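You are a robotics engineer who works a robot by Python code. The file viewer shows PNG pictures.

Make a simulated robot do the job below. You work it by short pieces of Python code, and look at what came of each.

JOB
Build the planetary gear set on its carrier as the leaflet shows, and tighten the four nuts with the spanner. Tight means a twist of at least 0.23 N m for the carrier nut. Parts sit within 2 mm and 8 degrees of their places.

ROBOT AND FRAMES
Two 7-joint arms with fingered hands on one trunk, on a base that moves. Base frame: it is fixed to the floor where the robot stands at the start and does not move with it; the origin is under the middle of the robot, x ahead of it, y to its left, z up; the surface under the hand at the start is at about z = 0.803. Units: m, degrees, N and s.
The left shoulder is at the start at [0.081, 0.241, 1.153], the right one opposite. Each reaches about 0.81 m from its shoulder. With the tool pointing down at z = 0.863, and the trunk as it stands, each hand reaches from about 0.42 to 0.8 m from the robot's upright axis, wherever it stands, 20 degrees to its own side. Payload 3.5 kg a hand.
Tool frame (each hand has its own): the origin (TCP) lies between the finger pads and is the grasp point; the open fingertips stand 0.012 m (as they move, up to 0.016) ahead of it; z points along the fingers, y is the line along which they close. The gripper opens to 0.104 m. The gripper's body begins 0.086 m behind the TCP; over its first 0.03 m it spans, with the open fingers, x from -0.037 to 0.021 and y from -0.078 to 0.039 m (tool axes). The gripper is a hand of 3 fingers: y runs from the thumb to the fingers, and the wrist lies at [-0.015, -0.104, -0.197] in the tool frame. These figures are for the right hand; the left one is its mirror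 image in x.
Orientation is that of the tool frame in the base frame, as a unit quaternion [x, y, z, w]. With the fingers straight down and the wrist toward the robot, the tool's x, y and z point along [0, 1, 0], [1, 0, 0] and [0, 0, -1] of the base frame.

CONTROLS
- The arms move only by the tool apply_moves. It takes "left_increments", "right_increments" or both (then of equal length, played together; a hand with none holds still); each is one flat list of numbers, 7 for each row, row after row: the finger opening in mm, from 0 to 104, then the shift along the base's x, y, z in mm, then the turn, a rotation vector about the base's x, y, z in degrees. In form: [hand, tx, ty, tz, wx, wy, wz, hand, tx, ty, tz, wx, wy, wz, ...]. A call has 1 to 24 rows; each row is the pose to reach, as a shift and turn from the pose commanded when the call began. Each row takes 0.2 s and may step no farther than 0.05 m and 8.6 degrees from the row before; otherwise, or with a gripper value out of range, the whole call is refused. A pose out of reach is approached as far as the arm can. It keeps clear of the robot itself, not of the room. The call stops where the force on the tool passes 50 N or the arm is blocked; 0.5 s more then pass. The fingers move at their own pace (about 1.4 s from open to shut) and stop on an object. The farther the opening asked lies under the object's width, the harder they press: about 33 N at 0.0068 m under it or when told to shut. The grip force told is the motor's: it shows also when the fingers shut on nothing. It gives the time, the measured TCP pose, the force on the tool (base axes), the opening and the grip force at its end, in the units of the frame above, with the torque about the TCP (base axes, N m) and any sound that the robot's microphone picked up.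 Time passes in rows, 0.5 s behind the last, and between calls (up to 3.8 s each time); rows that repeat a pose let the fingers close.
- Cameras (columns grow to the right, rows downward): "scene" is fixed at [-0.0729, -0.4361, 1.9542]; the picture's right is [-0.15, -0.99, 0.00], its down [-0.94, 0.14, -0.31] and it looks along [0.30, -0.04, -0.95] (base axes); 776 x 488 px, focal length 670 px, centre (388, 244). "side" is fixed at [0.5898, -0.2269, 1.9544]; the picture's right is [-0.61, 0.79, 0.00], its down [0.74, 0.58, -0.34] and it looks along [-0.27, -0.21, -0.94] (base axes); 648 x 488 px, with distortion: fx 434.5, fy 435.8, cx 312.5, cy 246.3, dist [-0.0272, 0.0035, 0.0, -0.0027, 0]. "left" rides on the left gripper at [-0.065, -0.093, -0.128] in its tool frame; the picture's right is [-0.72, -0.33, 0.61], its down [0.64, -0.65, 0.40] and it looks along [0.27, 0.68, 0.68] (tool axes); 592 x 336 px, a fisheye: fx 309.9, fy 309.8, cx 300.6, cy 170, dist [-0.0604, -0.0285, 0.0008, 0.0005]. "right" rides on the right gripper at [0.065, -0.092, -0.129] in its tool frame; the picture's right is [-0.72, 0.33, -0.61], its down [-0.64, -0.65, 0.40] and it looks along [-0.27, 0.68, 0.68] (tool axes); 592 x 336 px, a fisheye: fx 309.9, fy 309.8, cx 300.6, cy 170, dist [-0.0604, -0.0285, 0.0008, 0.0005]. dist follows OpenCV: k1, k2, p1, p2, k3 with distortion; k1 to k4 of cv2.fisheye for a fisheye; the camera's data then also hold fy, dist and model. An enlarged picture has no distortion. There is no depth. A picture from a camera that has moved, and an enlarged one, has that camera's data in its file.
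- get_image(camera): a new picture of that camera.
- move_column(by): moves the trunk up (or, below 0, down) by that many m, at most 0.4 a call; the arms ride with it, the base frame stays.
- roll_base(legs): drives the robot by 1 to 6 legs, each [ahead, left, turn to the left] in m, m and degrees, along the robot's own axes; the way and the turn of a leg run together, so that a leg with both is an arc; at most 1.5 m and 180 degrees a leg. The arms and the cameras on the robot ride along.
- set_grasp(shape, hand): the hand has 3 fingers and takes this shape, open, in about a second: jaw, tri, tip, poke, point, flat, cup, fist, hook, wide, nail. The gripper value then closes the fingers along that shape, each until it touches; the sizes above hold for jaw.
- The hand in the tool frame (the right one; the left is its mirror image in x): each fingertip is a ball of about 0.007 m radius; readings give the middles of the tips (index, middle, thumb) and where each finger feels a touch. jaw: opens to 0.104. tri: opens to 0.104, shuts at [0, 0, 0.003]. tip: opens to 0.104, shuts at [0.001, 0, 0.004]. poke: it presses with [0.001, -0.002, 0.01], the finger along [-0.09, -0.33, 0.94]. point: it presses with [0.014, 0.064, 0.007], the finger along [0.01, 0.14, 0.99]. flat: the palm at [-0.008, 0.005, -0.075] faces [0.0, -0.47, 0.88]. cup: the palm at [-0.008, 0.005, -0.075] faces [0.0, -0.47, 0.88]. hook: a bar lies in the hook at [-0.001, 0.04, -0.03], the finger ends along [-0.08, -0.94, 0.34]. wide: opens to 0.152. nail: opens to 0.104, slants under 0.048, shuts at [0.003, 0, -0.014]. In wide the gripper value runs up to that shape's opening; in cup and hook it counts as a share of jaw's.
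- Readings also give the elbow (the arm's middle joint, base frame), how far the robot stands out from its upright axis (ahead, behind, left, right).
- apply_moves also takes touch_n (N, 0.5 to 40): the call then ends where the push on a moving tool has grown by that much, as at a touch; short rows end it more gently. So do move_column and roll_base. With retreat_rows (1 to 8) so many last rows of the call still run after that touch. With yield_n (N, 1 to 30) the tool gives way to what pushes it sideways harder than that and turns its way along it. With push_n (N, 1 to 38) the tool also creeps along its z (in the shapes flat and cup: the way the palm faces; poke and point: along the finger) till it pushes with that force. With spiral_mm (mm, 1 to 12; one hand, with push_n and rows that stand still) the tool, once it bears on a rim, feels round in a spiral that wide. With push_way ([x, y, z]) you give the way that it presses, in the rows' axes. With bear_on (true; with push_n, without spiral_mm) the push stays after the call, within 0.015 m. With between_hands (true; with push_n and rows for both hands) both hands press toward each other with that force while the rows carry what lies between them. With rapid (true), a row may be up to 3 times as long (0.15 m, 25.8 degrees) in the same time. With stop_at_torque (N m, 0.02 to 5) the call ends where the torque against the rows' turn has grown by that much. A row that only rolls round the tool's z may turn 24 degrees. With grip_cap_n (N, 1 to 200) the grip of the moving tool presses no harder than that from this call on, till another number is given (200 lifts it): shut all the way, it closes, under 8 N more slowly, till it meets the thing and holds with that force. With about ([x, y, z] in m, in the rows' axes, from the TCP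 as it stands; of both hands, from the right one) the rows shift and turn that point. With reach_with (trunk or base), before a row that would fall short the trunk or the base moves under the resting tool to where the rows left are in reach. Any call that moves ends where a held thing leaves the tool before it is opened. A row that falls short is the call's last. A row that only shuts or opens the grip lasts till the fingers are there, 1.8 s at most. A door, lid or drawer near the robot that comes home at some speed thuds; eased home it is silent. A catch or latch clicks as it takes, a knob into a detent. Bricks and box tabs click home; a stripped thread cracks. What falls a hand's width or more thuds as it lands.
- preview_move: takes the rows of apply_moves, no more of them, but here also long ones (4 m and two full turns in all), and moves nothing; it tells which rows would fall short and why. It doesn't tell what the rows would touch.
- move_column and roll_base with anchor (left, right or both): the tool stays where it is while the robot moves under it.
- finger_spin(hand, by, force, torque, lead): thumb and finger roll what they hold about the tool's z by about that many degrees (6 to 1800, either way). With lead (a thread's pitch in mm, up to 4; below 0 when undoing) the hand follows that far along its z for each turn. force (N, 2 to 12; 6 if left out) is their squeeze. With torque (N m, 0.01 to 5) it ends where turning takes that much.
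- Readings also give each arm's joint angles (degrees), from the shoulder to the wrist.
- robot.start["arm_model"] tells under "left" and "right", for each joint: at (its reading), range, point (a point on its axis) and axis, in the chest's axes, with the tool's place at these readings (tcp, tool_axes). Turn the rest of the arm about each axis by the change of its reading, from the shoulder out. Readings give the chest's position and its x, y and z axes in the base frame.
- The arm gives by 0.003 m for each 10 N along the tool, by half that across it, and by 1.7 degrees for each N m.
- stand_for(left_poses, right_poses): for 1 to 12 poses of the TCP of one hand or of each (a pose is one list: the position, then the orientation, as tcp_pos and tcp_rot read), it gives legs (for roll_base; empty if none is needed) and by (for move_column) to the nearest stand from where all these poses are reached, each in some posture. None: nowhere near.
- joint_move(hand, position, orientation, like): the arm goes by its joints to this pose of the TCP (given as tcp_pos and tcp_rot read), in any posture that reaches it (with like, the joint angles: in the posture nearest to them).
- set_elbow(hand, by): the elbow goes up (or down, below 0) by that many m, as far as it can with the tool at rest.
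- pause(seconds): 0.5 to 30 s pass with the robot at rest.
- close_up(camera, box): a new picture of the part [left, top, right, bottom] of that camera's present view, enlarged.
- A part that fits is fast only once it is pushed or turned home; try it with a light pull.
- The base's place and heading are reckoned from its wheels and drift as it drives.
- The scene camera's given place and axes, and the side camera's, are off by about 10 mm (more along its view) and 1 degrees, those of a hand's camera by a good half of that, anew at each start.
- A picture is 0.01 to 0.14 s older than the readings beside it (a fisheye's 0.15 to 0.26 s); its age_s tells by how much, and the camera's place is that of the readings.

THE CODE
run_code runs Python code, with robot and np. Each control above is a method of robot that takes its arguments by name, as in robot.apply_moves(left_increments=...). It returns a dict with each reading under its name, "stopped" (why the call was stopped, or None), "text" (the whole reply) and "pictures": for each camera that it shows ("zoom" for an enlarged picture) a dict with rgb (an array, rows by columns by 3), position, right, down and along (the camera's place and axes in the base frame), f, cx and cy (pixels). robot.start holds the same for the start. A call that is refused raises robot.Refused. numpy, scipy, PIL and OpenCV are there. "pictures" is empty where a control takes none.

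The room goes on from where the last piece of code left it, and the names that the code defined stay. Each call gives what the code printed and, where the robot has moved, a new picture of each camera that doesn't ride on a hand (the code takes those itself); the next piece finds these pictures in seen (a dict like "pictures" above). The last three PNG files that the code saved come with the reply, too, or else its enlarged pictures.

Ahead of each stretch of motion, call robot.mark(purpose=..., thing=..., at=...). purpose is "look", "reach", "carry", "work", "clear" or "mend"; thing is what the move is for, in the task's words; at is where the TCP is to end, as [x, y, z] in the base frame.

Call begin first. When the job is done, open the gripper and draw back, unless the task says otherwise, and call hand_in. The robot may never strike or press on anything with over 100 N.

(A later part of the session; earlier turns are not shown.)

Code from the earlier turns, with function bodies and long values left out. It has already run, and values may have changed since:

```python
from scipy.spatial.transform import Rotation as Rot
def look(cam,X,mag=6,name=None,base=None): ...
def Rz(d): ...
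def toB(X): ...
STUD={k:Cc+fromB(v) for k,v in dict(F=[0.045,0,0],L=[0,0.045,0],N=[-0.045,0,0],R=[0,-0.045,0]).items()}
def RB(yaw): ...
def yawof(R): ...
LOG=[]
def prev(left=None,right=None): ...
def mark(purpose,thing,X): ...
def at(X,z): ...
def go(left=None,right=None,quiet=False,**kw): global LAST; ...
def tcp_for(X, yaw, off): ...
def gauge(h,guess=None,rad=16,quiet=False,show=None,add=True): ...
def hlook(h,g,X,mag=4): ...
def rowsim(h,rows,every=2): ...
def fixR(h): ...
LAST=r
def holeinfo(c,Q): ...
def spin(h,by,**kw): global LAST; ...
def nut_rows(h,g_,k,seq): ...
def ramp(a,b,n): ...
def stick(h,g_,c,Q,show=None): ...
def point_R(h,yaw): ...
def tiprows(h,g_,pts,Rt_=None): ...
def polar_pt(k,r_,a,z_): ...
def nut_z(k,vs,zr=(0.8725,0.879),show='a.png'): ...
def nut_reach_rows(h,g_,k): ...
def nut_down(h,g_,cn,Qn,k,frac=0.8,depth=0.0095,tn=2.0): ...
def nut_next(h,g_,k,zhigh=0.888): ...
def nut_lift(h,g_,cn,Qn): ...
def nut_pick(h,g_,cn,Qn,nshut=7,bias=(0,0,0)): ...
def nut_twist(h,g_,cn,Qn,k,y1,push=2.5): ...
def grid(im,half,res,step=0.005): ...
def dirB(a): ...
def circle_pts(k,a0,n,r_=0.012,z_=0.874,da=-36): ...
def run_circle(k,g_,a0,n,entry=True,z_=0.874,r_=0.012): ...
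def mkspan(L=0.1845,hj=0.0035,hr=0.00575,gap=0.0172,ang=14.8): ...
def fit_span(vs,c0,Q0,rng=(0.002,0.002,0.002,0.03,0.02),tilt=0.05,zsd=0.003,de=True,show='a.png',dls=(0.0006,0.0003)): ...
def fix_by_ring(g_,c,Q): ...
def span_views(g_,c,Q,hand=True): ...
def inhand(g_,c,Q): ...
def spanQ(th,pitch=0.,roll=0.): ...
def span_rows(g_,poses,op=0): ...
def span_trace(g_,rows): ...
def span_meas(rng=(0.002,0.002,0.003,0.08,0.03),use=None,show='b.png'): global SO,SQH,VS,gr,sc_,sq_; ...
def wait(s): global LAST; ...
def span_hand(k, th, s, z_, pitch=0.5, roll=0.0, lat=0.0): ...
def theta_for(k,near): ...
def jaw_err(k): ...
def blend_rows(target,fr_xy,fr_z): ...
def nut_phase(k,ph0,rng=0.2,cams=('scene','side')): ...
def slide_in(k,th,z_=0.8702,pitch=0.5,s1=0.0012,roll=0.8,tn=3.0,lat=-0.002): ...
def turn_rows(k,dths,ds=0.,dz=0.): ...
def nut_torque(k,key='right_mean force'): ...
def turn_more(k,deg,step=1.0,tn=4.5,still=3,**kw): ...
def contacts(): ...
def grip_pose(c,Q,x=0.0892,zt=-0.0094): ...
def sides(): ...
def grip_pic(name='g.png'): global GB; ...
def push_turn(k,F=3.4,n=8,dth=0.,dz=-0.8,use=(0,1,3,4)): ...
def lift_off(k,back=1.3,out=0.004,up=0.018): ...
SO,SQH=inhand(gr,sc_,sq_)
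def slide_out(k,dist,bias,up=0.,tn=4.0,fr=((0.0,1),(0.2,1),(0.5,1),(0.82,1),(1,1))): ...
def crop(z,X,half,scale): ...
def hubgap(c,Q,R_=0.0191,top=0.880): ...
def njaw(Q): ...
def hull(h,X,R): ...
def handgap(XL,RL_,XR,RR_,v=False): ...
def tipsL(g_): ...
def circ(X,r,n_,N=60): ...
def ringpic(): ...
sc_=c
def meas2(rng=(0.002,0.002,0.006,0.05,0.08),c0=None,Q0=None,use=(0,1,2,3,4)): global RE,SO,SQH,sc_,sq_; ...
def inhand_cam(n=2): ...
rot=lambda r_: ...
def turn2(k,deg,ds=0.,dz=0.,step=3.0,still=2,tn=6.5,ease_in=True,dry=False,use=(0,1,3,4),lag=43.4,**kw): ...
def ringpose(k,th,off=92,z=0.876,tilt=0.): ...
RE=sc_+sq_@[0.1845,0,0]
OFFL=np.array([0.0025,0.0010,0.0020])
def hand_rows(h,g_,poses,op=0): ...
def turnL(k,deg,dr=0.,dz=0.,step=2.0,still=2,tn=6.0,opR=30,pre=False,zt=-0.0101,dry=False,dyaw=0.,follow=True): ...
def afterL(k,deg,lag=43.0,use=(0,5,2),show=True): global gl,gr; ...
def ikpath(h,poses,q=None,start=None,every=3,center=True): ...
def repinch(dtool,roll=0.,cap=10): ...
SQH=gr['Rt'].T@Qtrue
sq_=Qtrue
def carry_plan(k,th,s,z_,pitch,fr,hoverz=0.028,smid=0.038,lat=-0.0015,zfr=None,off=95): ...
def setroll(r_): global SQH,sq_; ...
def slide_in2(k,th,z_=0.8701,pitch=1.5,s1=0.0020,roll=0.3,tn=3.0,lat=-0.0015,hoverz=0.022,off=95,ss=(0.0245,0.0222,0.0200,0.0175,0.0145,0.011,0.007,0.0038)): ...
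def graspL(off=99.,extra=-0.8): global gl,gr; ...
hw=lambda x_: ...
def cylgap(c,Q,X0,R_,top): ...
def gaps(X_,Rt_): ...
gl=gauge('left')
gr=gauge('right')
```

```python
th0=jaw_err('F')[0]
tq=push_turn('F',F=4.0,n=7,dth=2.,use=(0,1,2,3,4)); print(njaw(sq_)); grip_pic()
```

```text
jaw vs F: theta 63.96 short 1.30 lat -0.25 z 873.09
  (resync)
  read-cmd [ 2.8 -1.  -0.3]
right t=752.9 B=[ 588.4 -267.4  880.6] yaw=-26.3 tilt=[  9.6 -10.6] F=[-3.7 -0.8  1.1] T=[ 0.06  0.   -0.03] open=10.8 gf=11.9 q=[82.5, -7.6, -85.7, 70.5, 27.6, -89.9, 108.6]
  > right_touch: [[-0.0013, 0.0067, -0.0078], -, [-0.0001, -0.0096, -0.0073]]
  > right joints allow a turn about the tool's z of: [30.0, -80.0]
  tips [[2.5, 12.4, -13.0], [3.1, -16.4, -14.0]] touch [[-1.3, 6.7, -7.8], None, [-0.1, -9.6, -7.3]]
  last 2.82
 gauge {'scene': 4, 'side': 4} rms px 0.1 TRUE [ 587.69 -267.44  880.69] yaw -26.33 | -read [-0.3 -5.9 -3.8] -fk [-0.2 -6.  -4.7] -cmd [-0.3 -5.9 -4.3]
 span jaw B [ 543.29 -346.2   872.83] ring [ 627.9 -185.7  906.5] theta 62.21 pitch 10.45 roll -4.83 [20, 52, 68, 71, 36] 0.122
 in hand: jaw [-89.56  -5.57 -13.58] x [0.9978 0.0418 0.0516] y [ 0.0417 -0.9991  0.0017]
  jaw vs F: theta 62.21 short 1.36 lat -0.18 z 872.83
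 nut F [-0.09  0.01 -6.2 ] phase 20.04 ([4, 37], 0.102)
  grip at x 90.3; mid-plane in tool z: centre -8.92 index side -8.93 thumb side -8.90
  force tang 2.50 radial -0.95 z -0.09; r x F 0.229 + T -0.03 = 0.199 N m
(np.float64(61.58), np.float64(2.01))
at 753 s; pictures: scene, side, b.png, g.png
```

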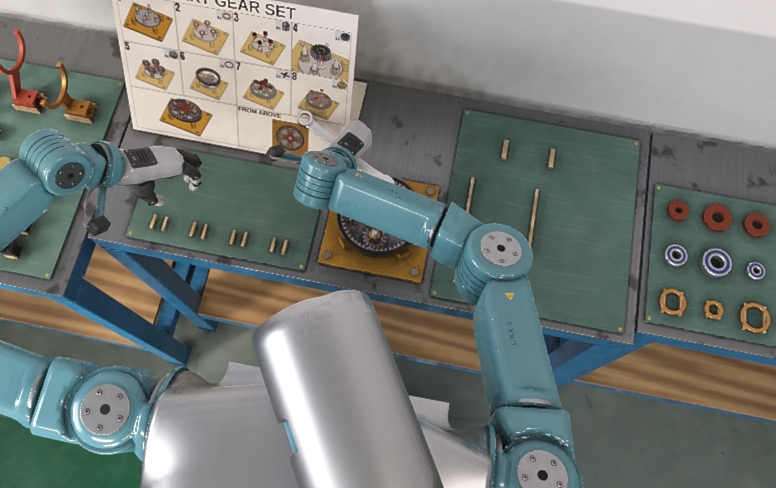

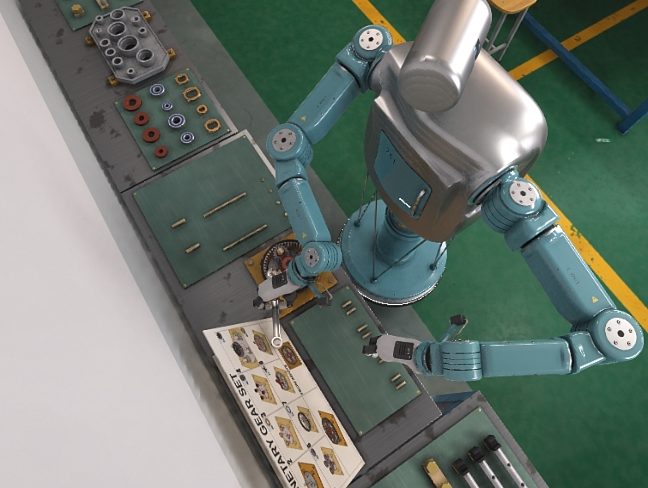

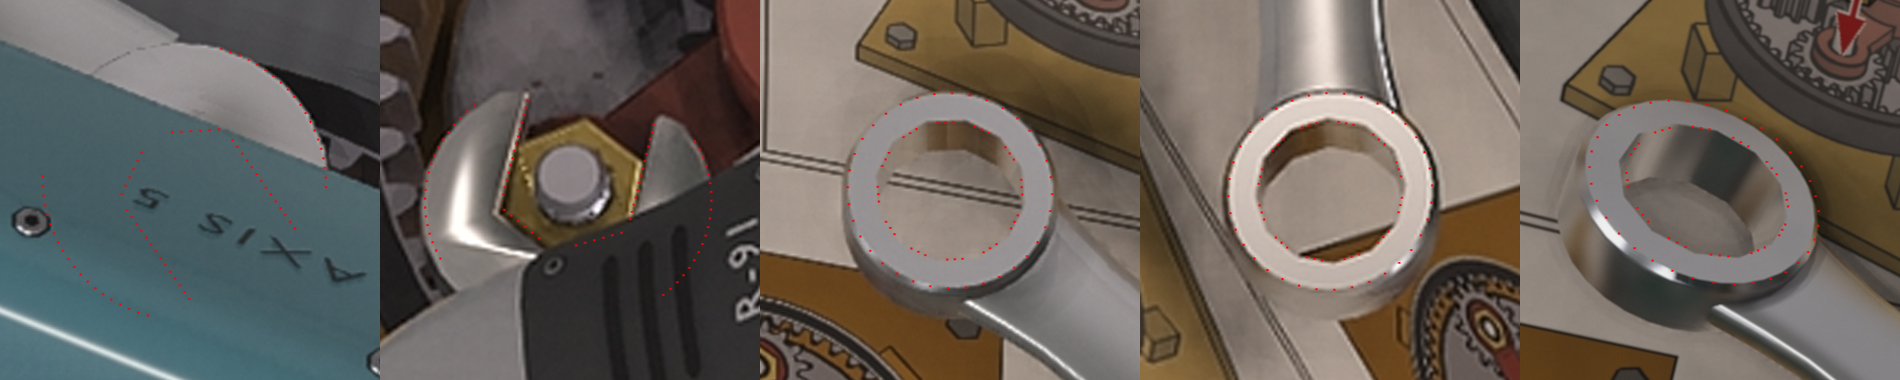

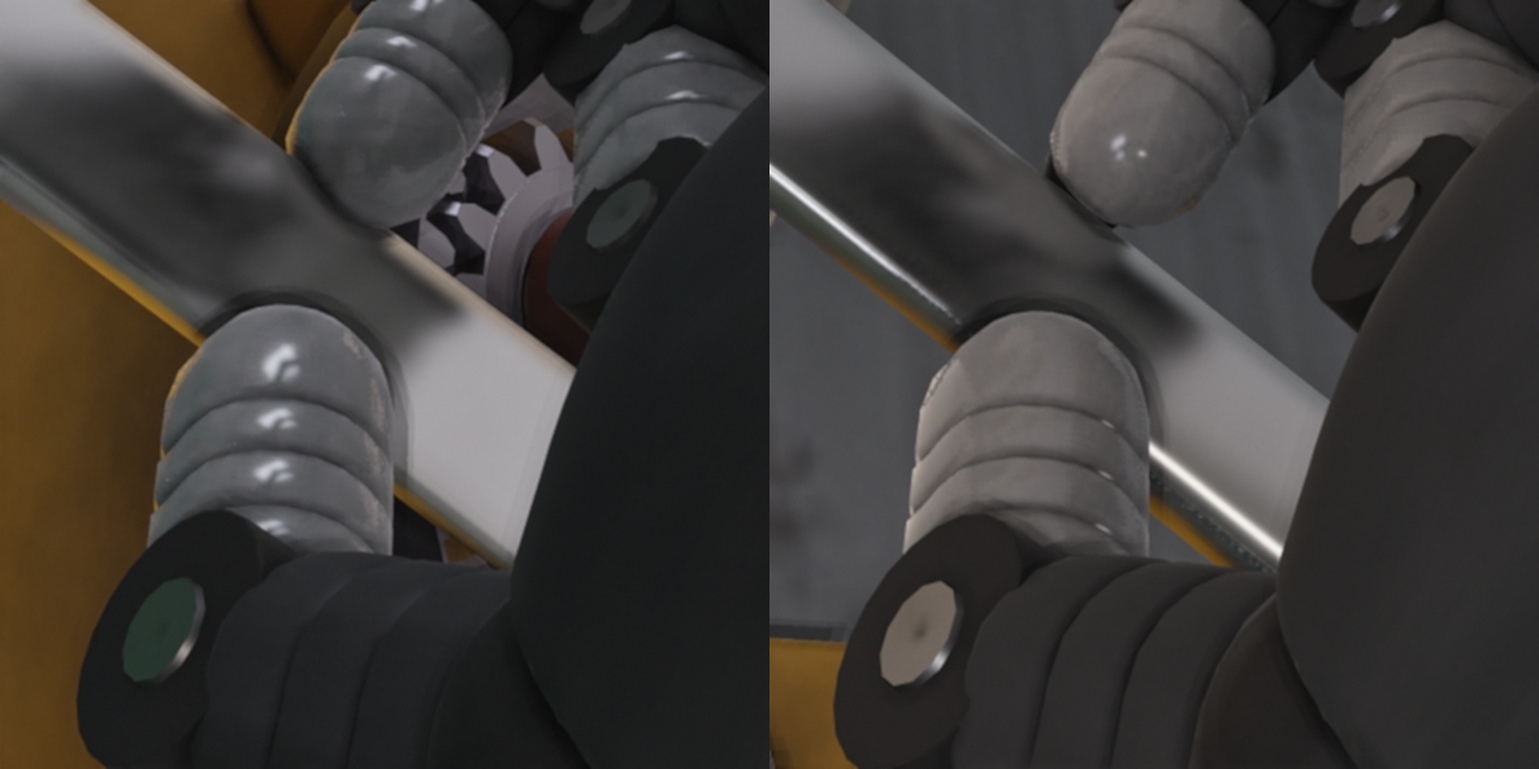

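```python
for i in (216,218,224,250,251,258,259):
    l=LOG[i]; h='right' if i<240 else 'left'
    print(i,l[h+'_mean force'],l[h+'_wrist_force'],l[h+'_ft_torque'])
for l in LOG[260:268]:
    R_=Rot.from_quat(l['right_tcp_rot']).as_matrix()
    p=np.array(l['right_tcp_pos']); print(round(l['clock'],1),np.round(toB(p)*1e3,1),round(yawof(R_),1),np.round(np.degrees(np.arcsin(R_[2,:2])),1),np.round(toB(np.array(l['left_tcp_pos']))*1e3),l['right_finger_force'],l['right_touch'] if 'right_touch' in l else '')
```

```text
216 [-0.74, -1.67, -1.61] [-0.8, -0.5, -2.2] [0.03, 0.04, 0.04]
218 [-0.2, -1.63, -1.21] [-0.9, -2.1, -1.2] [-0.02, -0.01, 0.04]
224 [-3.02, -1.42, -1.66] [-3.2, -2.1, -1.8] [-0.04, 0.03, -0.01]
250 [-1.81, 1.76, 0.01] [-1.8, 2.4, 0.2] [0.01, 0.01, -0.05]
251 [-1.66, 2.72, -0.23] [-1.4, 2.2, -0.7] [-0.02, 0.02, -0.02]
258 [-1.16, 1.59, -0.05] [-1.4, 1.4, -0.4] [-0.01, 0.05, 0.02]
259 [-1.98, -0.47, 0.26] [-2.1, -1.0, -0.9] [0.01, 0.03, 0.05]
717.8 [ 498.9 -205.2  863.3] 0.6 [ 1.9 -0.6] [ 495. -107.  879.] 0.1 
719.3 [ 498.7 -203.1  864.5] 0.5 [1.8 1.6] [ 495. -107.  879.] 10.1 [[0.0001, 0.0085, -0.0092], None, [0.0025, -0.0099, -0.0093]]
721.4 [ 503.8 -181.9  881.9] 0.5 [1.8 1.6] [499. -85. 897.] 10.2 [[-0.0004, 0.0078, -0.0095], None, [0.0006, -0.0101, -0.0087]]
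725.2 [ 481.5 -246.4  892.7] 35.1 [12.9  4.3] [ 426. -172.  952.] 9.9 [[-0.0015, 0.0074, -0.0077], None, [0.0015, -0.0084, -0.0096]]
726.2 [ 482.9 -247.1  893.5] 36.1 [14.5  7.9] [ 425. -172.  950.] 10.2 [[-0.0007, 0.0083, -0.0078], None, [0.0005, -0.0093, -0.0088]]
728.2 [ 490.3 -265.5  886.5] 36.1 [14.4  8.4] [ 432. -190.  943.] 9.6 [[-0.0012, 0.0077, -0.0077], None, [0.0026, -0.009, -0.009]]
730.8 [ 490.2 -265.7  886.5] 36.1 [14.3  8.2] [ 434. -192.  919.] 9.6 [[-0.001, 0.0086, -0.0091], None, [0.0016, -0.0108, -0.0093]]
736.6 [ 540.5 -250.6  884.1] 1.9 [12.8  2.9] [ 534. -158.  919.] 0.0
at 753 s; pictures: none, as the robot has not moved
```

```python
def leafgap(c,Q):
    E_=c+Q@[0.1845,0,0]; ang=np.radians(np.arange(0,360,15))
    PB=np.array([toB(E_+Q@[0.0132*np.cos(a_),0.0132*np.sin(a_),z_]) for a_ in ang for z_ in(-0.0058,0.0058)])
    return round((0.594+0.58*(PB[:,2]-0.803)-PB[:,0]).min()*0.865*1e3,1)
th,s,lat=jaw_err('F'); r0=gr['tcp']-STUD['F']
un=3.2; Qs=Rz(2.6)@sq_; out=Qs@np.array([0.967,-0.255,0]); tg=dirB(64.6+90)
d_un=Rz(un)@r0-r0
ds=[(0.45,0,0,0),(0.95,0,0,0),(1,0.0015,0,0),(1,0.006,0,0),(1,0.0115,0.0005,0),(1,0.016,0.003,0),(1,0.0185,0.008,0.001),(1,0.019,0.011,0.002)]
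poses=[(gr['tcp']+d_un*a+out*s_+np.array([0,0,z_])+tg*t_,gr['Rt']) for a,s_,z_,t_ in ds]
for a,s_,z_,t_ in ds:
    c=sc_+out*s_+np.array([0,0,z_])+tg*t_; Q=Rz(2.6*a)@sq_
    print(np.round(toB(c)*1e3,1),'leaflet',leafgap(c,Q),'tip z',round((c+Q@[-0.013,0.003,-0.0035])[2]*1e3,1))
rowsA=span_rows(gr,poses); print(np.round(rowsA,1)); rowsim('right',rowsA,4); prev(right=rowsA)
```

```text
jaw vs F: theta 62.21 short 1.36 lat -0.18 z 872.83
[ 543.3 -346.2  872.8] leaflet 11.6 tip z 866.8
[ 543.3 -346.2  872.8] leaflet 14.8 tip z 866.8
[ 544.2 -345.1  873.1] leaflet 14.4 tip z 867.1
[ 547.1 -341.7  874. ] leaflet 12.4 tip z 868.0
[ 550.6 -337.6  875.6] leaflet 10.2 tip z 869.6
[ 553.4 -334.2  879. ] leaflet 9.4 tip z 872.9
[ 554.1 -331.9  884.5] leaflet 11.6 tip z 878.4
[ 553.5 -331.1  887.6] leaflet 13.7 tip z 881.5
[[ 0.  -1.6  1.7 -0.   0.   0.   0. ]
 [ 0.  -3.3  3.6 -0.   0.   0.   0. ]
 [ 0.  -2.2  4.5  0.3  0.   0.   0. ]
 [ 0.   1.6  6.7  1.2  0.   0.   0. ]
 [ 0.   6.3  9.4  2.8  0.   0.   0. ]
 [ 0.  10.1 11.6  6.2  0.   0.   0. ]
 [ 0.  11.5 13.6 11.7  0.   0.   0. ]
 [ 0.  11.3 14.5 14.8  0.   0.   0. ]]
   [ 82  -8 -86  71  28 -90 109] [ 0.37 -0.53  1.07] 0.0
   [ 83 -10 -85  67  28 -89 108] [ 0.37 -0.52  1.07] 0.0
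   [ 84 -12 -85  65  29 -89 107] [ 0.37 -0.51  1.08] 0.0
8 rows: every row is in reach
right fingertips at the last pose, as now bent (base frame): [[0.484, -0.439, 0.914], [0.456, -0.441, 0.953], [0.464, -0.419, 0.913]]
at 753 s; pictures: scene, side
```

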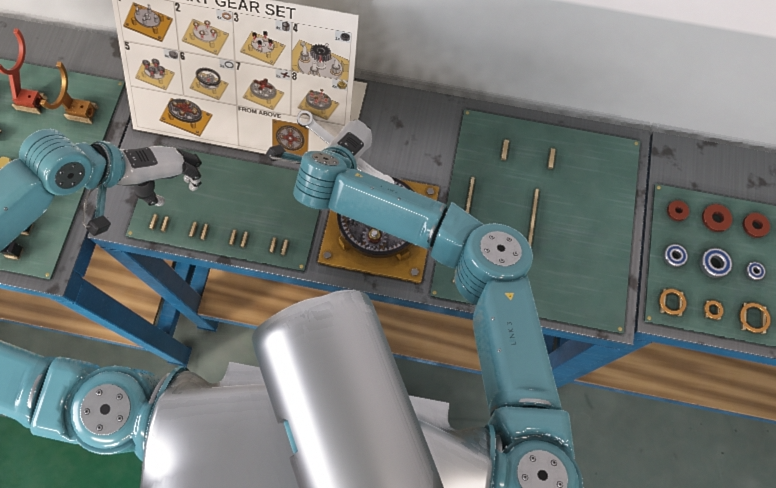

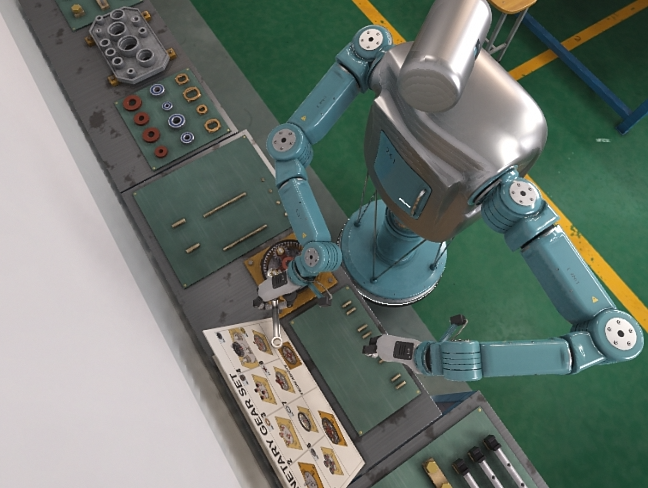

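```python
rw=span_rows(gr,[(gr['tcp']+d_un*a,gr['Rt']) for a in (0.45,0.9,1.0,1.0)])
mark('work','spanner',gr['tcp']+d_un); go(right=rw); contacts(); print(LAST.get('right_mean force'))
span_meas(rng=(0.003,0.003,0.003,0.06,0.04),use=[0,1,2,3,4]); th,_,_=jaw_err('F'); print(njaw(sq_)); sides(); ph=nut_phase('F',20.,0.12); print('aligned',ph+44.8)
```

```text
read-cmd [ 0.5 -0.  -0.1]
right t=753.8 B=[ 584.3 -265.   881. ] yaw=-26.2 tilt=[  9.6 -10.8] F=[ 0.4  0.4 -0.5] T=[ 0.02 -0.02  0.05] open=10.8 gf=12.0 q=[82.3, -7.8, -85.7, 71.1, 27.4, -90.5, 108.9]
  > right_touch: [[-0.0011, 0.0077, -0.0079], -, [0.0003, -0.0097, -0.0073]]
  > right joints allow a turn about the tool's z of: [30.0, -90.0]
  tips [[2.8, 13.6, -13.1], [3.1, -16.4, -14.0]] touch [[-1.1, 7.7, -7.9], None, [0.3, -9.7, -7.3]]
None
 gauge {'scene': 4, 'side': 4} rms px 0.17 TRUE [ 584.33 -265.21  881.06] yaw -26.3 | -read [ 0.4 -6.  -3.8] -fk [ 0.4 -6.2 -4.1] -cmd [ 0.9 -6.1 -3.9]
 span jaw B [ 543.26 -345.92  872.92] ring [ 620.6 -181.9  907.2] theta 64.76 pitch 10.66 roll -4.25 [27, 59, 62, 70, 58] 0.111
 in hand: jaw [-89.96  -1.82 -13.12] x [ 0.999  -0.0007  0.045 ] y [ 0.0002 -0.9998 -0.0197]
  jaw vs F: theta 64.76 short 1.56 lat -0.32 z 872.92
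(np.float64(64.24), np.float64(1.39))
  grip at x 90.5; mid-plane in tool z: centre -9.05 index side -8.88 thumb side -9.21
 nut F [-0.01  0.02 -5.74] phase 19.8 ([4, 49], 0.132)
aligned 64.60061163751644
at 754 s; pictures: scene, side, b.png
```

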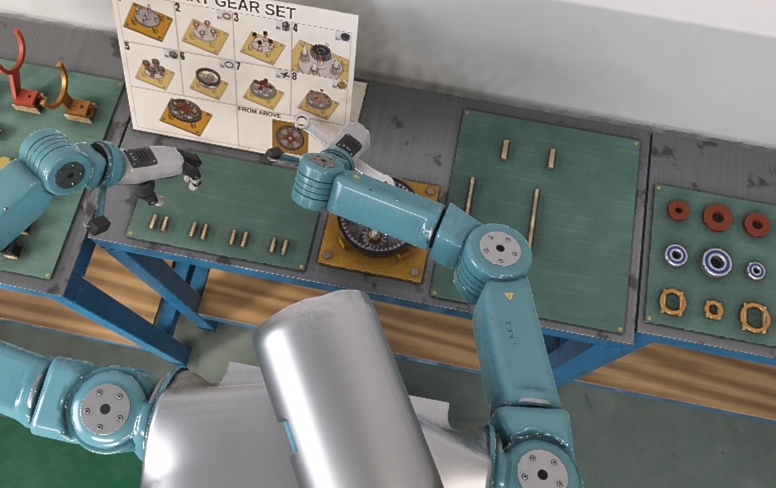

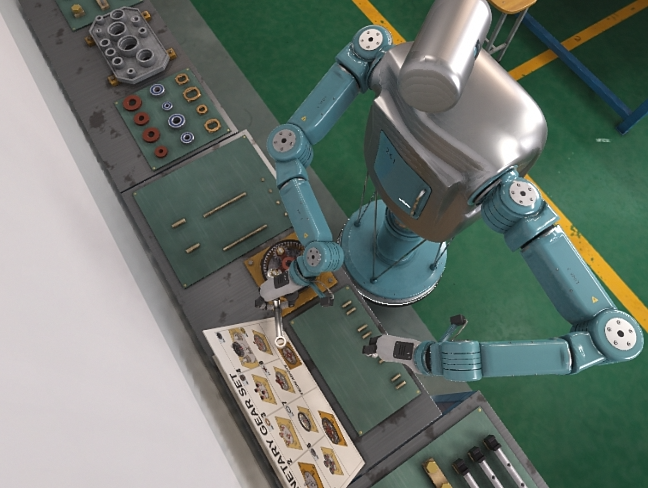

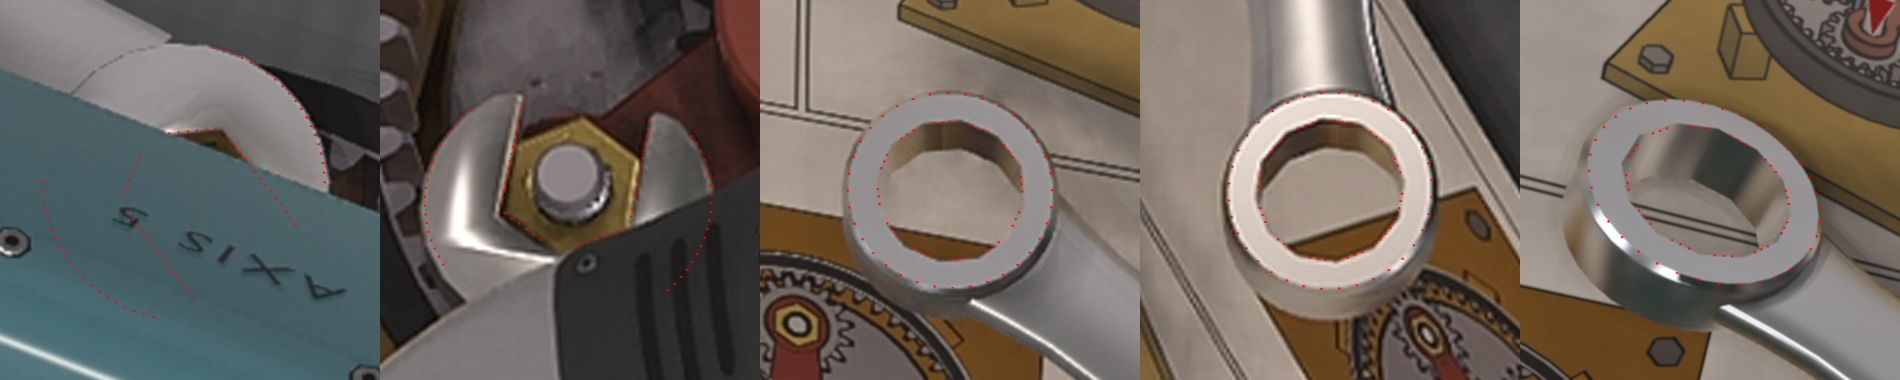

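```python
out=sq_@np.array([0.967,-0.255,0]); tg=dirB(64.6+90)
ds=[(0.0012,0),(0.0045,0),(0.009,0.0003),(0.0135,0.0012),(0.0175,0.003),(0.020,0.0048),(0.0205,0.0052)]
poses=[(gr['tcp']+out*s_+np.array([0,0,z_]),gr['Rt']) for s_,z_ in ds]
print([leafgap(sc_+out*s_+np.array([0,0,z_]),sq_) for s_,z_ in ds])
mark('clear','spanner',poses[-1][0]); go(right=span_rows(gr,poses),touch_n=3.0); contacts()
if LAST['stopped']: fixR('right')
span_meas(rng=(0.003,0.003,0.005,0.06,0.05),use=[1,2,3,4]); th,_,_=jaw_err('F'); print(njaw(sq_),leafgap(sc_,sq_)); sides(); ph=nut_phase('F',20.,0.12); grip_pic()
```

```text
[np.float64(14.9), np.float64(13.4), np.float64(11.5), np.float64(10.0), np.float64(9.1), np.float64(8.8), np.float64(8.8)]
  read-cmd [-0.4 -0.2 -0.2]
right t=755.6 B=[ 596.4 -249.9  890. ] yaw=-26.2 tilt=[  9.6 -10.8] F=[-0.5  0.  -1. ] T=[ 0.04 -0.02  0.  ] open=10.8 gf=11.5 q=[83.6, -12.0, -84.5, 63.5, 27.9, -88.1, 106.2]
  > right_touch: [[-0.0013, 0.0083, -0.0086], -, [-0.0007, -0.0093, -0.0065]]
  > right joints allow a turn about the tool's z of: [20.0, -80.0]
  tips [[2.8, 13.6, -13.1], [3.1, -16.4, -14.0]] touch [[-1.3, 8.3, -8.6], None, [-0.7, -9.3, -6.5]]
 gauge {'scene': 4, 'side': 4} rms px 0.17 TRUE [ 597.   -249.34  889.9 ] yaw -26.26 | -read [ 1.  -5.3 -4.1] -fk [ 0.6 -6.3 -4.9] -cmd [ 0.6 -5.6 -4.3]
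 span jaw B [ 556.06 -329.2   878.59] ring [ 634.  -166.4  916.7] theta 64.43 pitch 11.83 roll -4.86 [55, 60, 69, 59] 0.144
 in hand: jaw [-89.87  -2.44  -9.88] x [0.9997 0.0076 0.0248] y [ 0.0078 -0.9999 -0.0068]
  jaw vs F: theta 64.43 short 22.59 lat -1.41 z 878.59
(np.float64(63.75), np.float64(1.68)) 8.6
  grip at x 90.4; mid-plane in tool z: centre -7.64 index side -7.58 thumb side -7.70
 nut F [-0.23 -0.11 -6.61] phase 19.83 ([4, 54], 0.088)
at 756 s; pictures: scene, side, b.png, g.png
```

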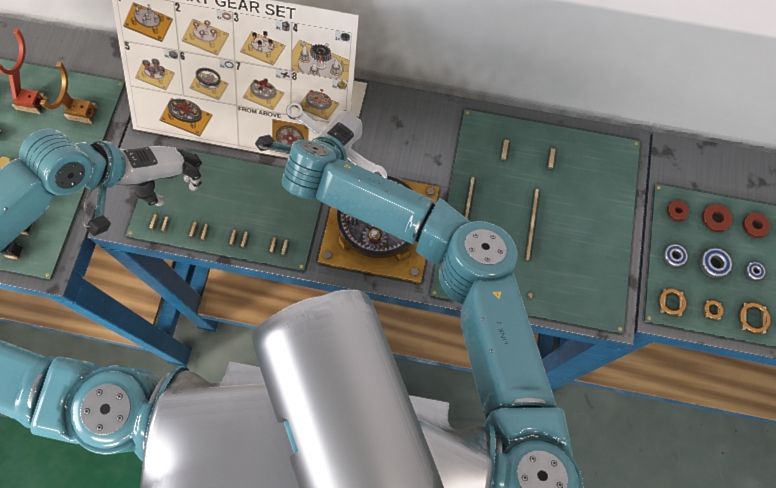

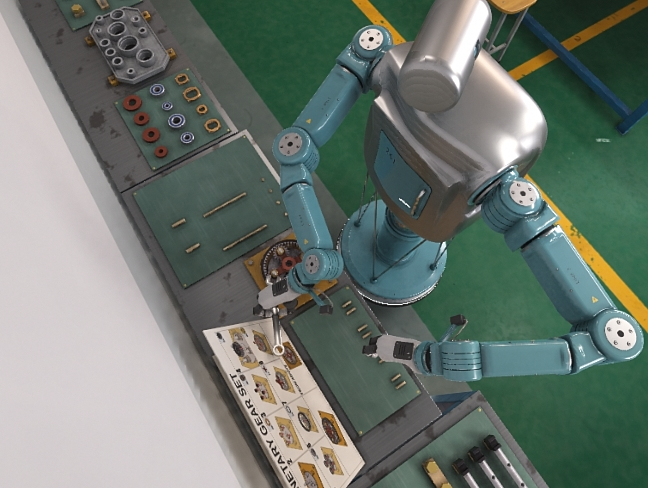

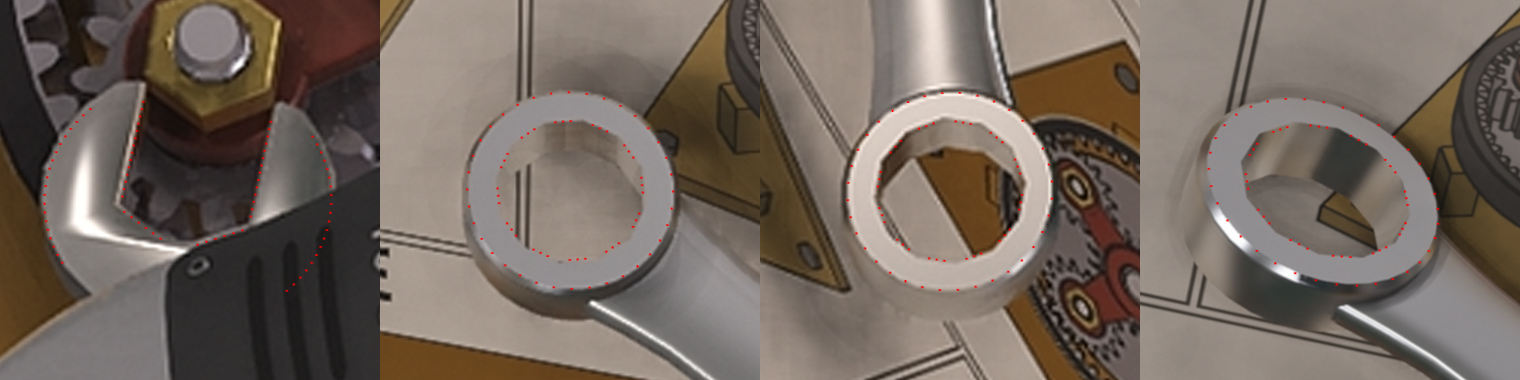

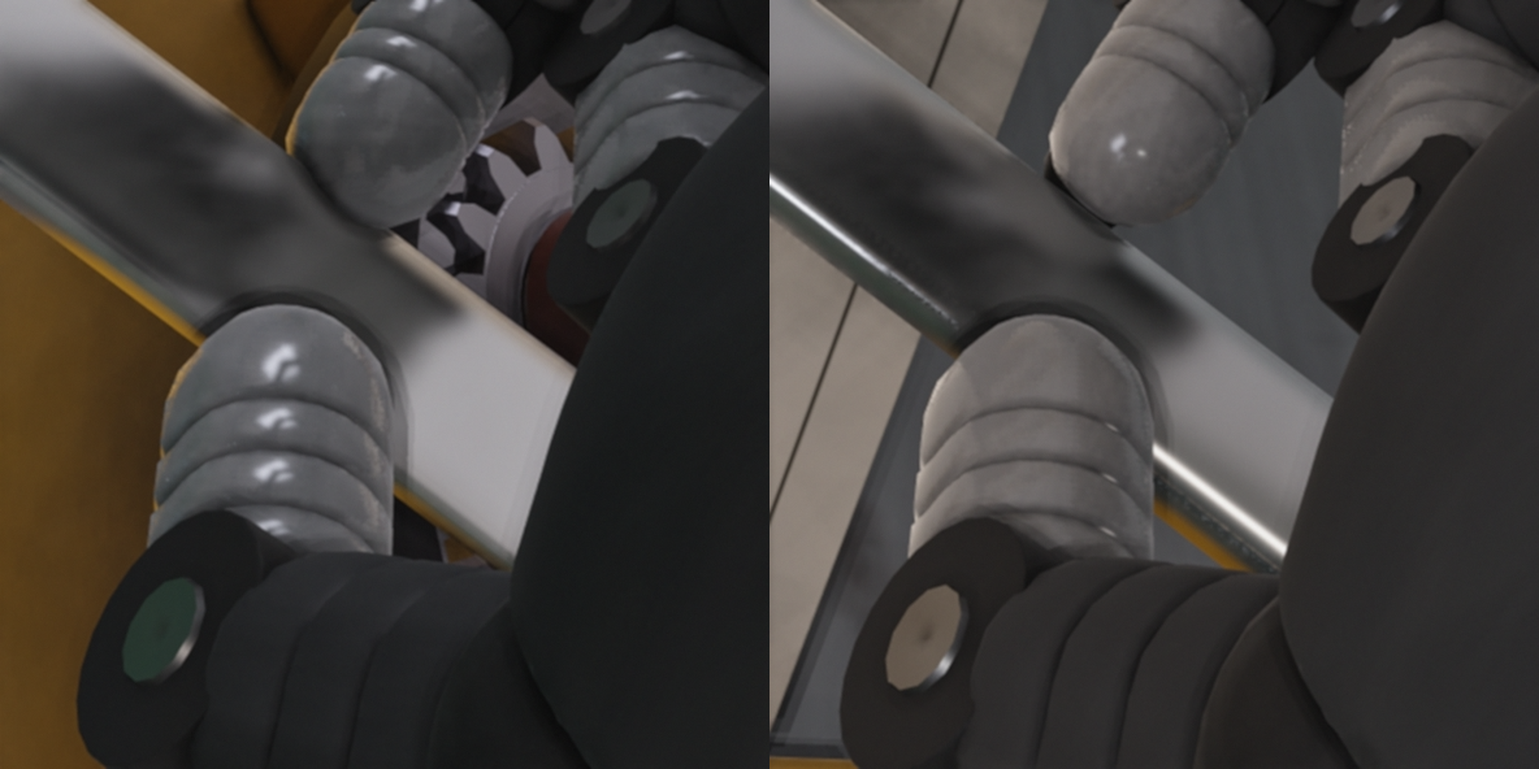

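```python
def meas3(use,rng=(0.002,0.002,0.003,0.04,0.04),pred=True):
    """views: sj side jaw, cj scene jaw, rj right-cam jaw, sr side ring, cr scene ring, rr right-cam ring, lr left-cam ring"""
    global sc_,sq_,SO,SQH,RE,gr
    if pred: gr=gauge('right'); c0=gr['tcp']+gr['Rt']@SO; Q0=gr['Rt']@SQH
    else: c0,Q0=sc_,sq_
    J_=c0+Q0@[0.003,0,0.003]; E_=c0+Q0@[0.1845,0,0.005]
    mk=dict(sj=lambda:(look('side',J_),'jaw'),cj=lambda:(look('scene',J_),'jaw'),rj=lambda:(hlook('right',gr,J_,5),'jaw'),sr=lambda:(look('side',E_),'ring'),cr=lambda:(look('scene',E_),'ring'),rr=lambda:(hlook('right',gr,E_,5),'ring'),lr=lambda:(hlook('left',gl,E_,5),'ring'))
    sc_,sq_=fit_span([mk[i]() for i in use.split()],c0,Q0,rng=rng,tilt=0.1,show='b.png'); SO,SQH=inhand(gr,sc_,sq_); RE=sc_+sq_@[0.1845,0,0]
    print(' jaw eff',njaw(sq_)); sides()
meas3('sj rj sr cr rr'); jaw_err('F')
gl=gauge('left')
```

```text
gauge {'scene': 4, 'side': 4} rms px 0.11 TRUE [ 596.97 -249.33  889.94] yaw -26.25 | -read [ 0.9 -5.3 -4.1] -fk [ 0.6 -6.3 -4.9] -cmd [ 0.5 -5.6 -4.3]
 span jaw B [ 555.62 -329.33  879.84] ring [ 633.9 -166.4  916.7] theta 64.32 pitch 11.45 roll -4.52 [61, 60, 70, 62, 57] 0.111
 in hand: jaw [-89.89  -2.64 -11.17] x [0.9995 0.0088 0.0317] y [ 0.0092 -0.9999 -0.0126]
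 jaw eff (np.float64(63.73), np.float64(1.45))
  grip at x 90.4; mid-plane in tool z: centre -8.30 index side -8.19 thumb side -8.40
  jaw vs F: theta 64.32 short 22.20 lat -1.70 z 879.84
 gauge {'scene': 4, 'side': 4} rms px 0.22 TRUE [429.67 -24.46 959.1 ] yaw -45.32 | -read [ 1.5 -4.1 -5.5] -fk [ 2.1 -5.4 -4.8] -cmd [ 0.9 -4.6 -3.3]
at 756 s; pictures: b.png
```

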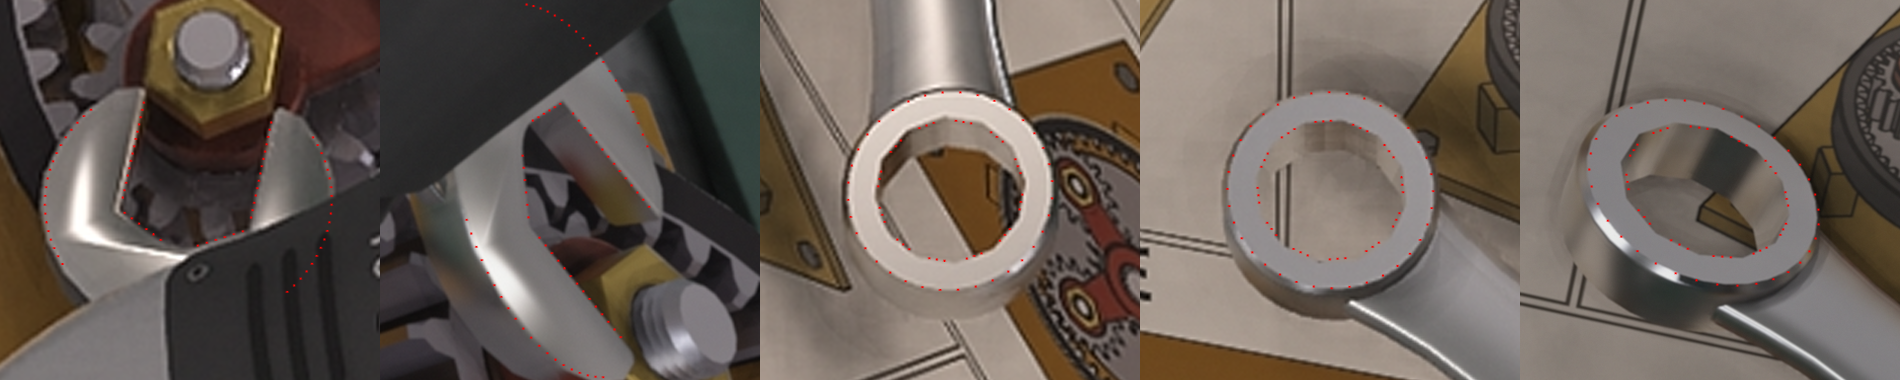

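```python
def smooth(n,e=0.25):
    v=np.minimum(1,np.minimum((np.arange(n)+0.7)/(e*n),(n-np.arange(n)-0.3)/(e*n))); f=np.cumsum(v); return f/f[-1]
THF=19.8+44.8+60+0.3
fr=smooth(15)
Xn,Rn=span_hand('F',THF,0.0245,0.8722,pitch=13.4,roll=0.0,lat=-0.0008); cN=Xn+Rn@SO; Qn=Rn@SQH
print('target jaw',np.round(toB(cN)*1e3,1),'tcp',np.round(toB(Xn)*1e3,1),njaw(Qn),'pitch',np.degrees(np.arcsin(Qn[2,0])))
th0=64.32; dQ=Rot.from_matrix(Rz(-(THF-th0))@Qn@sq_.T).as_rotvec(); e0=sc_-at(STUD['F'],0); e1=Rz(-(THF-th0))@(cN-at(STUD['F'],0))
pr=[];pl=[]
RL1=RB(THF+99-360); E1=cN+Qn@[0.1845,0,0]; XL1=tcp_for(E1,RL1,OFFL)+[0,0,0.026]; rvL=Rot.from_matrix(RL1@gl['Rt'].T).as_rotvec()
for f in fr:
    Z=Rz((THF-th0)*f); b=min(1,f*1.5); c=at(STUD['F'],0)+Z@(e0+(e1-e0)*[b,b,f])+np.array([0,0,0.002*np.sin(np.pi*f)]); Q=Z@Rot.from_rotvec(dQ*b).as_matrix()@sq_; Rt_=Q@SQH.T
    pr.append((c-Rt_@SO,Rt_))
    g=f**1.6; pl.append((gl['tcp']+(XL1-gl['tcp'])*g+np.array([0,0,0.008*np.sin(np.pi*g)]),Rot.from_rotvec(rvL*f).as_matrix()@gl['Rt']))
    print(round(f,2),np.round(toB(c)*1e3),'gaps',gaps(*pr[-1]),'leaf',leafgap(c,Q),'hands',handgap(*pl[-1],*pr[-1]),'left-ring',np.round(toB(pl[-1][0]-(c+Q@[0.1845,0,0]))*1e3))
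RR_=span_rows(gr,pr); LL_=hand_rows('left',gl,pl,42); rowsim('right',RR_,5); rowsim('left',LL_,5); prev(left=LL_,right=RR_)
```

```text
target jaw [ 533.6 -325.2  877.9] tcp [ 483.7 -250.5  890.1] (np.float64(124.93), np.float64(0.01)) pitch 12.947567404861639
0.02 [ 555. -329.  880.] gaps (40.6, 35.9, 26.5) leaf 11.3 hands 90 left-ring [-201.  140.   42.]
0.05 [ 555. -329.  880.] gaps (39.6, 34.9, 25.7) leaf 18.0 hands 87 left-ring [-194.  135.   42.]
0.12 [ 554. -328.  880.] gaps (38.1, 33.4, 24.6) leaf 28.9 hands 83 left-ring [-181.  127.   42.]
0.2 [ 552. -327.  881.] gaps (36.0, 31.4, 23.0) leaf 44.3 hands 77 left-ring [-164.  115.   41.]
0.29 [ 550. -326.  881.] gaps (33.8, 29.3, 21.3) leaf 60.0 hands 72 left-ring [-146.  102.   41.]
0.37 [ 548. -325.  881.] gaps (31.6, 27.2, 19.6) leaf 76.1 hands 66 left-ring [-128.   89.   41.]
0.46 [ 547. -324.  881.] gaps (29.3, 25.1, 17.9) leaf 92.2 hands 61 left-ring [-110.   77.   41.]
0.54 [ 545. -324.  881.] gaps (27.1, 22.9, 16.2) leaf 108.1 hands 57 left-ring [-92.  64.  41.]
0.63 [ 543. -324.  880.] gaps (23.3, 20.7, 14.4) leaf 123.9 hands 53 left-ring [-74.  52.  40.]
0.71 [ 541. -324.  880.] gaps (18.7, 16.9, 12.3) leaf 139.2 hands 48 left-ring [-56.  40.  39.]
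0.8 [ 538. -324.  879.] gaps (13.9, 13.2, 10.1) leaf 153.9 hands 43 left-ring [-39.  28.  36.]
0.88 [ 536. -324.  879.] gaps (9.1, 10.4, 7.9) leaf 167.9 hands 39 left-ring [-22.  17.  33.]
0.95 [ 535. -325.  878.] gaps (5.9, 9.0, 6.2) leaf 177.7 hands 36 left-ring [-11.   9.  31.]
0.98 [ 534. -325.  878.] gaps (4.3, 8.5, 5.1) leaf 183.7 hands 35 left-ring [-4.  4. 29.]
1.0 [ 534. -325.  878.] gaps (3.8, 8.3, 4.7) leaf 186.1 hands 34 left-ring [-1.  2. 28.]
   [ 84 -11 -85  65  28 -88 106] [ 0.37 -0.51  1.08] 0.0
   [ 83  -2 -86  82  31 -79  95] [ 0.38 -0.56  1.07] 0.0
   [ 83   9 -87  96  40 -64  76] [ 0.38 -0.62  1.07] 0.0
   [ 84  14 -88 100  47 -56  65] [ 0.38 -0.64  1.08] 0.0
   [104  88 -94 119 102 -55 -20] [0.11 0.18 1.16] 0.0
   [103  78 -93 109 120 -67 -55] [0.17 0.17 1.16] 0.0
   [101  58 -92 100 127 -81 -79] [0.26 0.12 1.16] 0.0
   [100  46 -92  96 127 -87 -89] [0.31 0.08 1.16] 0.0
15 rows: every row is in reach
left fingertips at the last pose, as now bent (base frame): [[0.315, -0.31, 0.947], [0.322, -0.326, 0.947], [0.369, -0.292, 0.948]]
right fingertips at the last pose, as now bent (base frame): [[0.383, -0.391, 0.908], [0.371, -0.418, 0.946], [0.355, -0.399, 0.907]]
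at 756 s; pictures: scene, side
```

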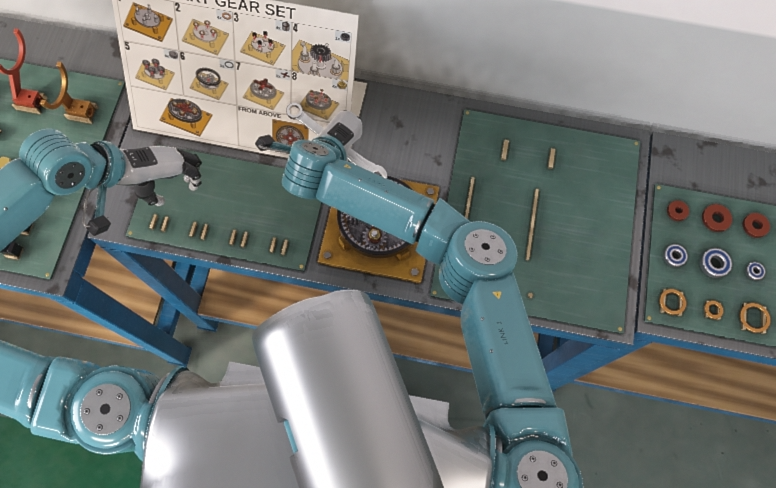

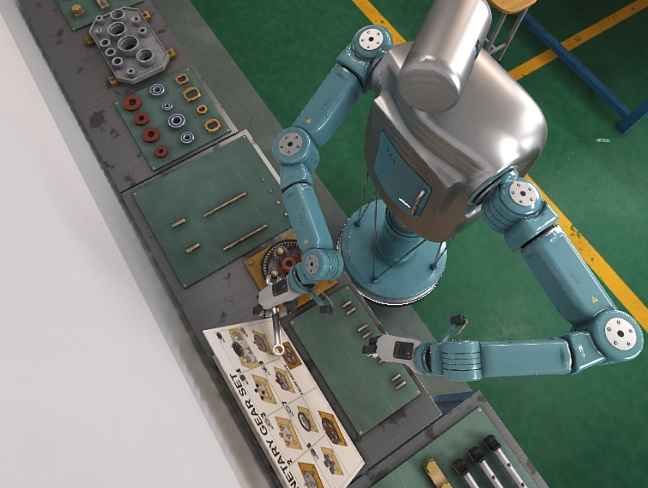

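```python
RR_[:,3]+=1.2*fr; LL_[:,3]+=1.0*fr
mark('carry','spanner',pr[-1][0]); go(left=LL_,right=RR_); contacts()
gl=gauge('left'); meas3('sj rj lr rr cj',rng=(0.004,0.004,0.004,0.06,0.06)); jaw_err('F'); print(gaps(gr['tcp'],gr['Rt']),' ring in left tool',np.round(gl['Rt'].T@(RE-gl['tcp'])*1e3,2)); grip_pic()
```

```text
read-cmd [-3.   0.9  1.6]
  read-cmd [ 1.1 -0.3  0.5]
left t=759.0 B=[ 426.9 -175.3  949.1] yaw=-135.6 tilt=[0.  0.1] F=[ 0.6 -0.5 -0.2] T=[ 0.01  0.01 -0.02] open=40.1 gf=0.1 q=[103.6, 46.7, -96.1, 96.5, 129.3, -85.3, -89.8]
right t=759.0 B=[ 484.7 -251.1  892.1] yaw=34.7 tilt=[14.5  4.9] F=[-0.3  0.5 -1.5] T=[ 0.01  0.   -0.04] open=10.8 gf=12.0 q=[84.6, 13.8, -88.0, 100.0, 46.9, -56.6, 65.0]
  > right_touch: [[-0.0007, 0.0073, -0.0083], -, [0.0001, -0.0097, -0.0074]]
  > left joints allow a turn about the tool's z of: [110.0, -220.0]
  > right joints allow a turn about the tool's z of: [100.0, -30.0]
  tips [[3.8, 12.4, -12.5], [3.1, -16.4, -14.0]] touch [[-0.7, 7.3, -8.3], None, [0.1, -9.7, -7.4]]
 gauge {'scene': 4, 'side': 4} rms px 0.2 TRUE [ 427.15 -174.75  949.07] yaw -135.72 | -read [ 3.4 -5.3 -3.6] -fk [ 2.6 -5.7 -3.3] -cmd [ 0.4 -4.4 -2. ]
 gauge {'scene': 2, 'side': 4} rms px 0.1 TRUE [ 483.62 -251.    891.73] yaw 34.72 | -read [ 0.3 -6.4 -3.9] -fk [ 0.8 -6.5 -2.8] -cmd [ 1.5 -6.7 -3.3]
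 span jaw B [ 533.3  -325.61  878.58] ring [ 430.1 -178.7  921.2] theta 125.09 pitch 13.23 roll -3.79 [75, 63, 12, 33, 23] 0.125
 in hand: jaw [-89.99  -2.63 -10.09] x [0.9997 0.0108 0.0227] y [ 0.0109 -0.9999 -0.0053]
 jaw eff (np.float64(124.62), np.float64(0.29))
  grip at x 90.5; mid-plane in tool z: centre -8.03 index side -7.99 thumb side -8.08
  jaw vs F: theta 125.09 short 23.56 lat -1.11 z 878.58
(4.5, 9.0, 4.3)  ring in left tool [ 4.93  0.63 27.88]
at 759 s; pictures: scene, side, b.png, g.png
```

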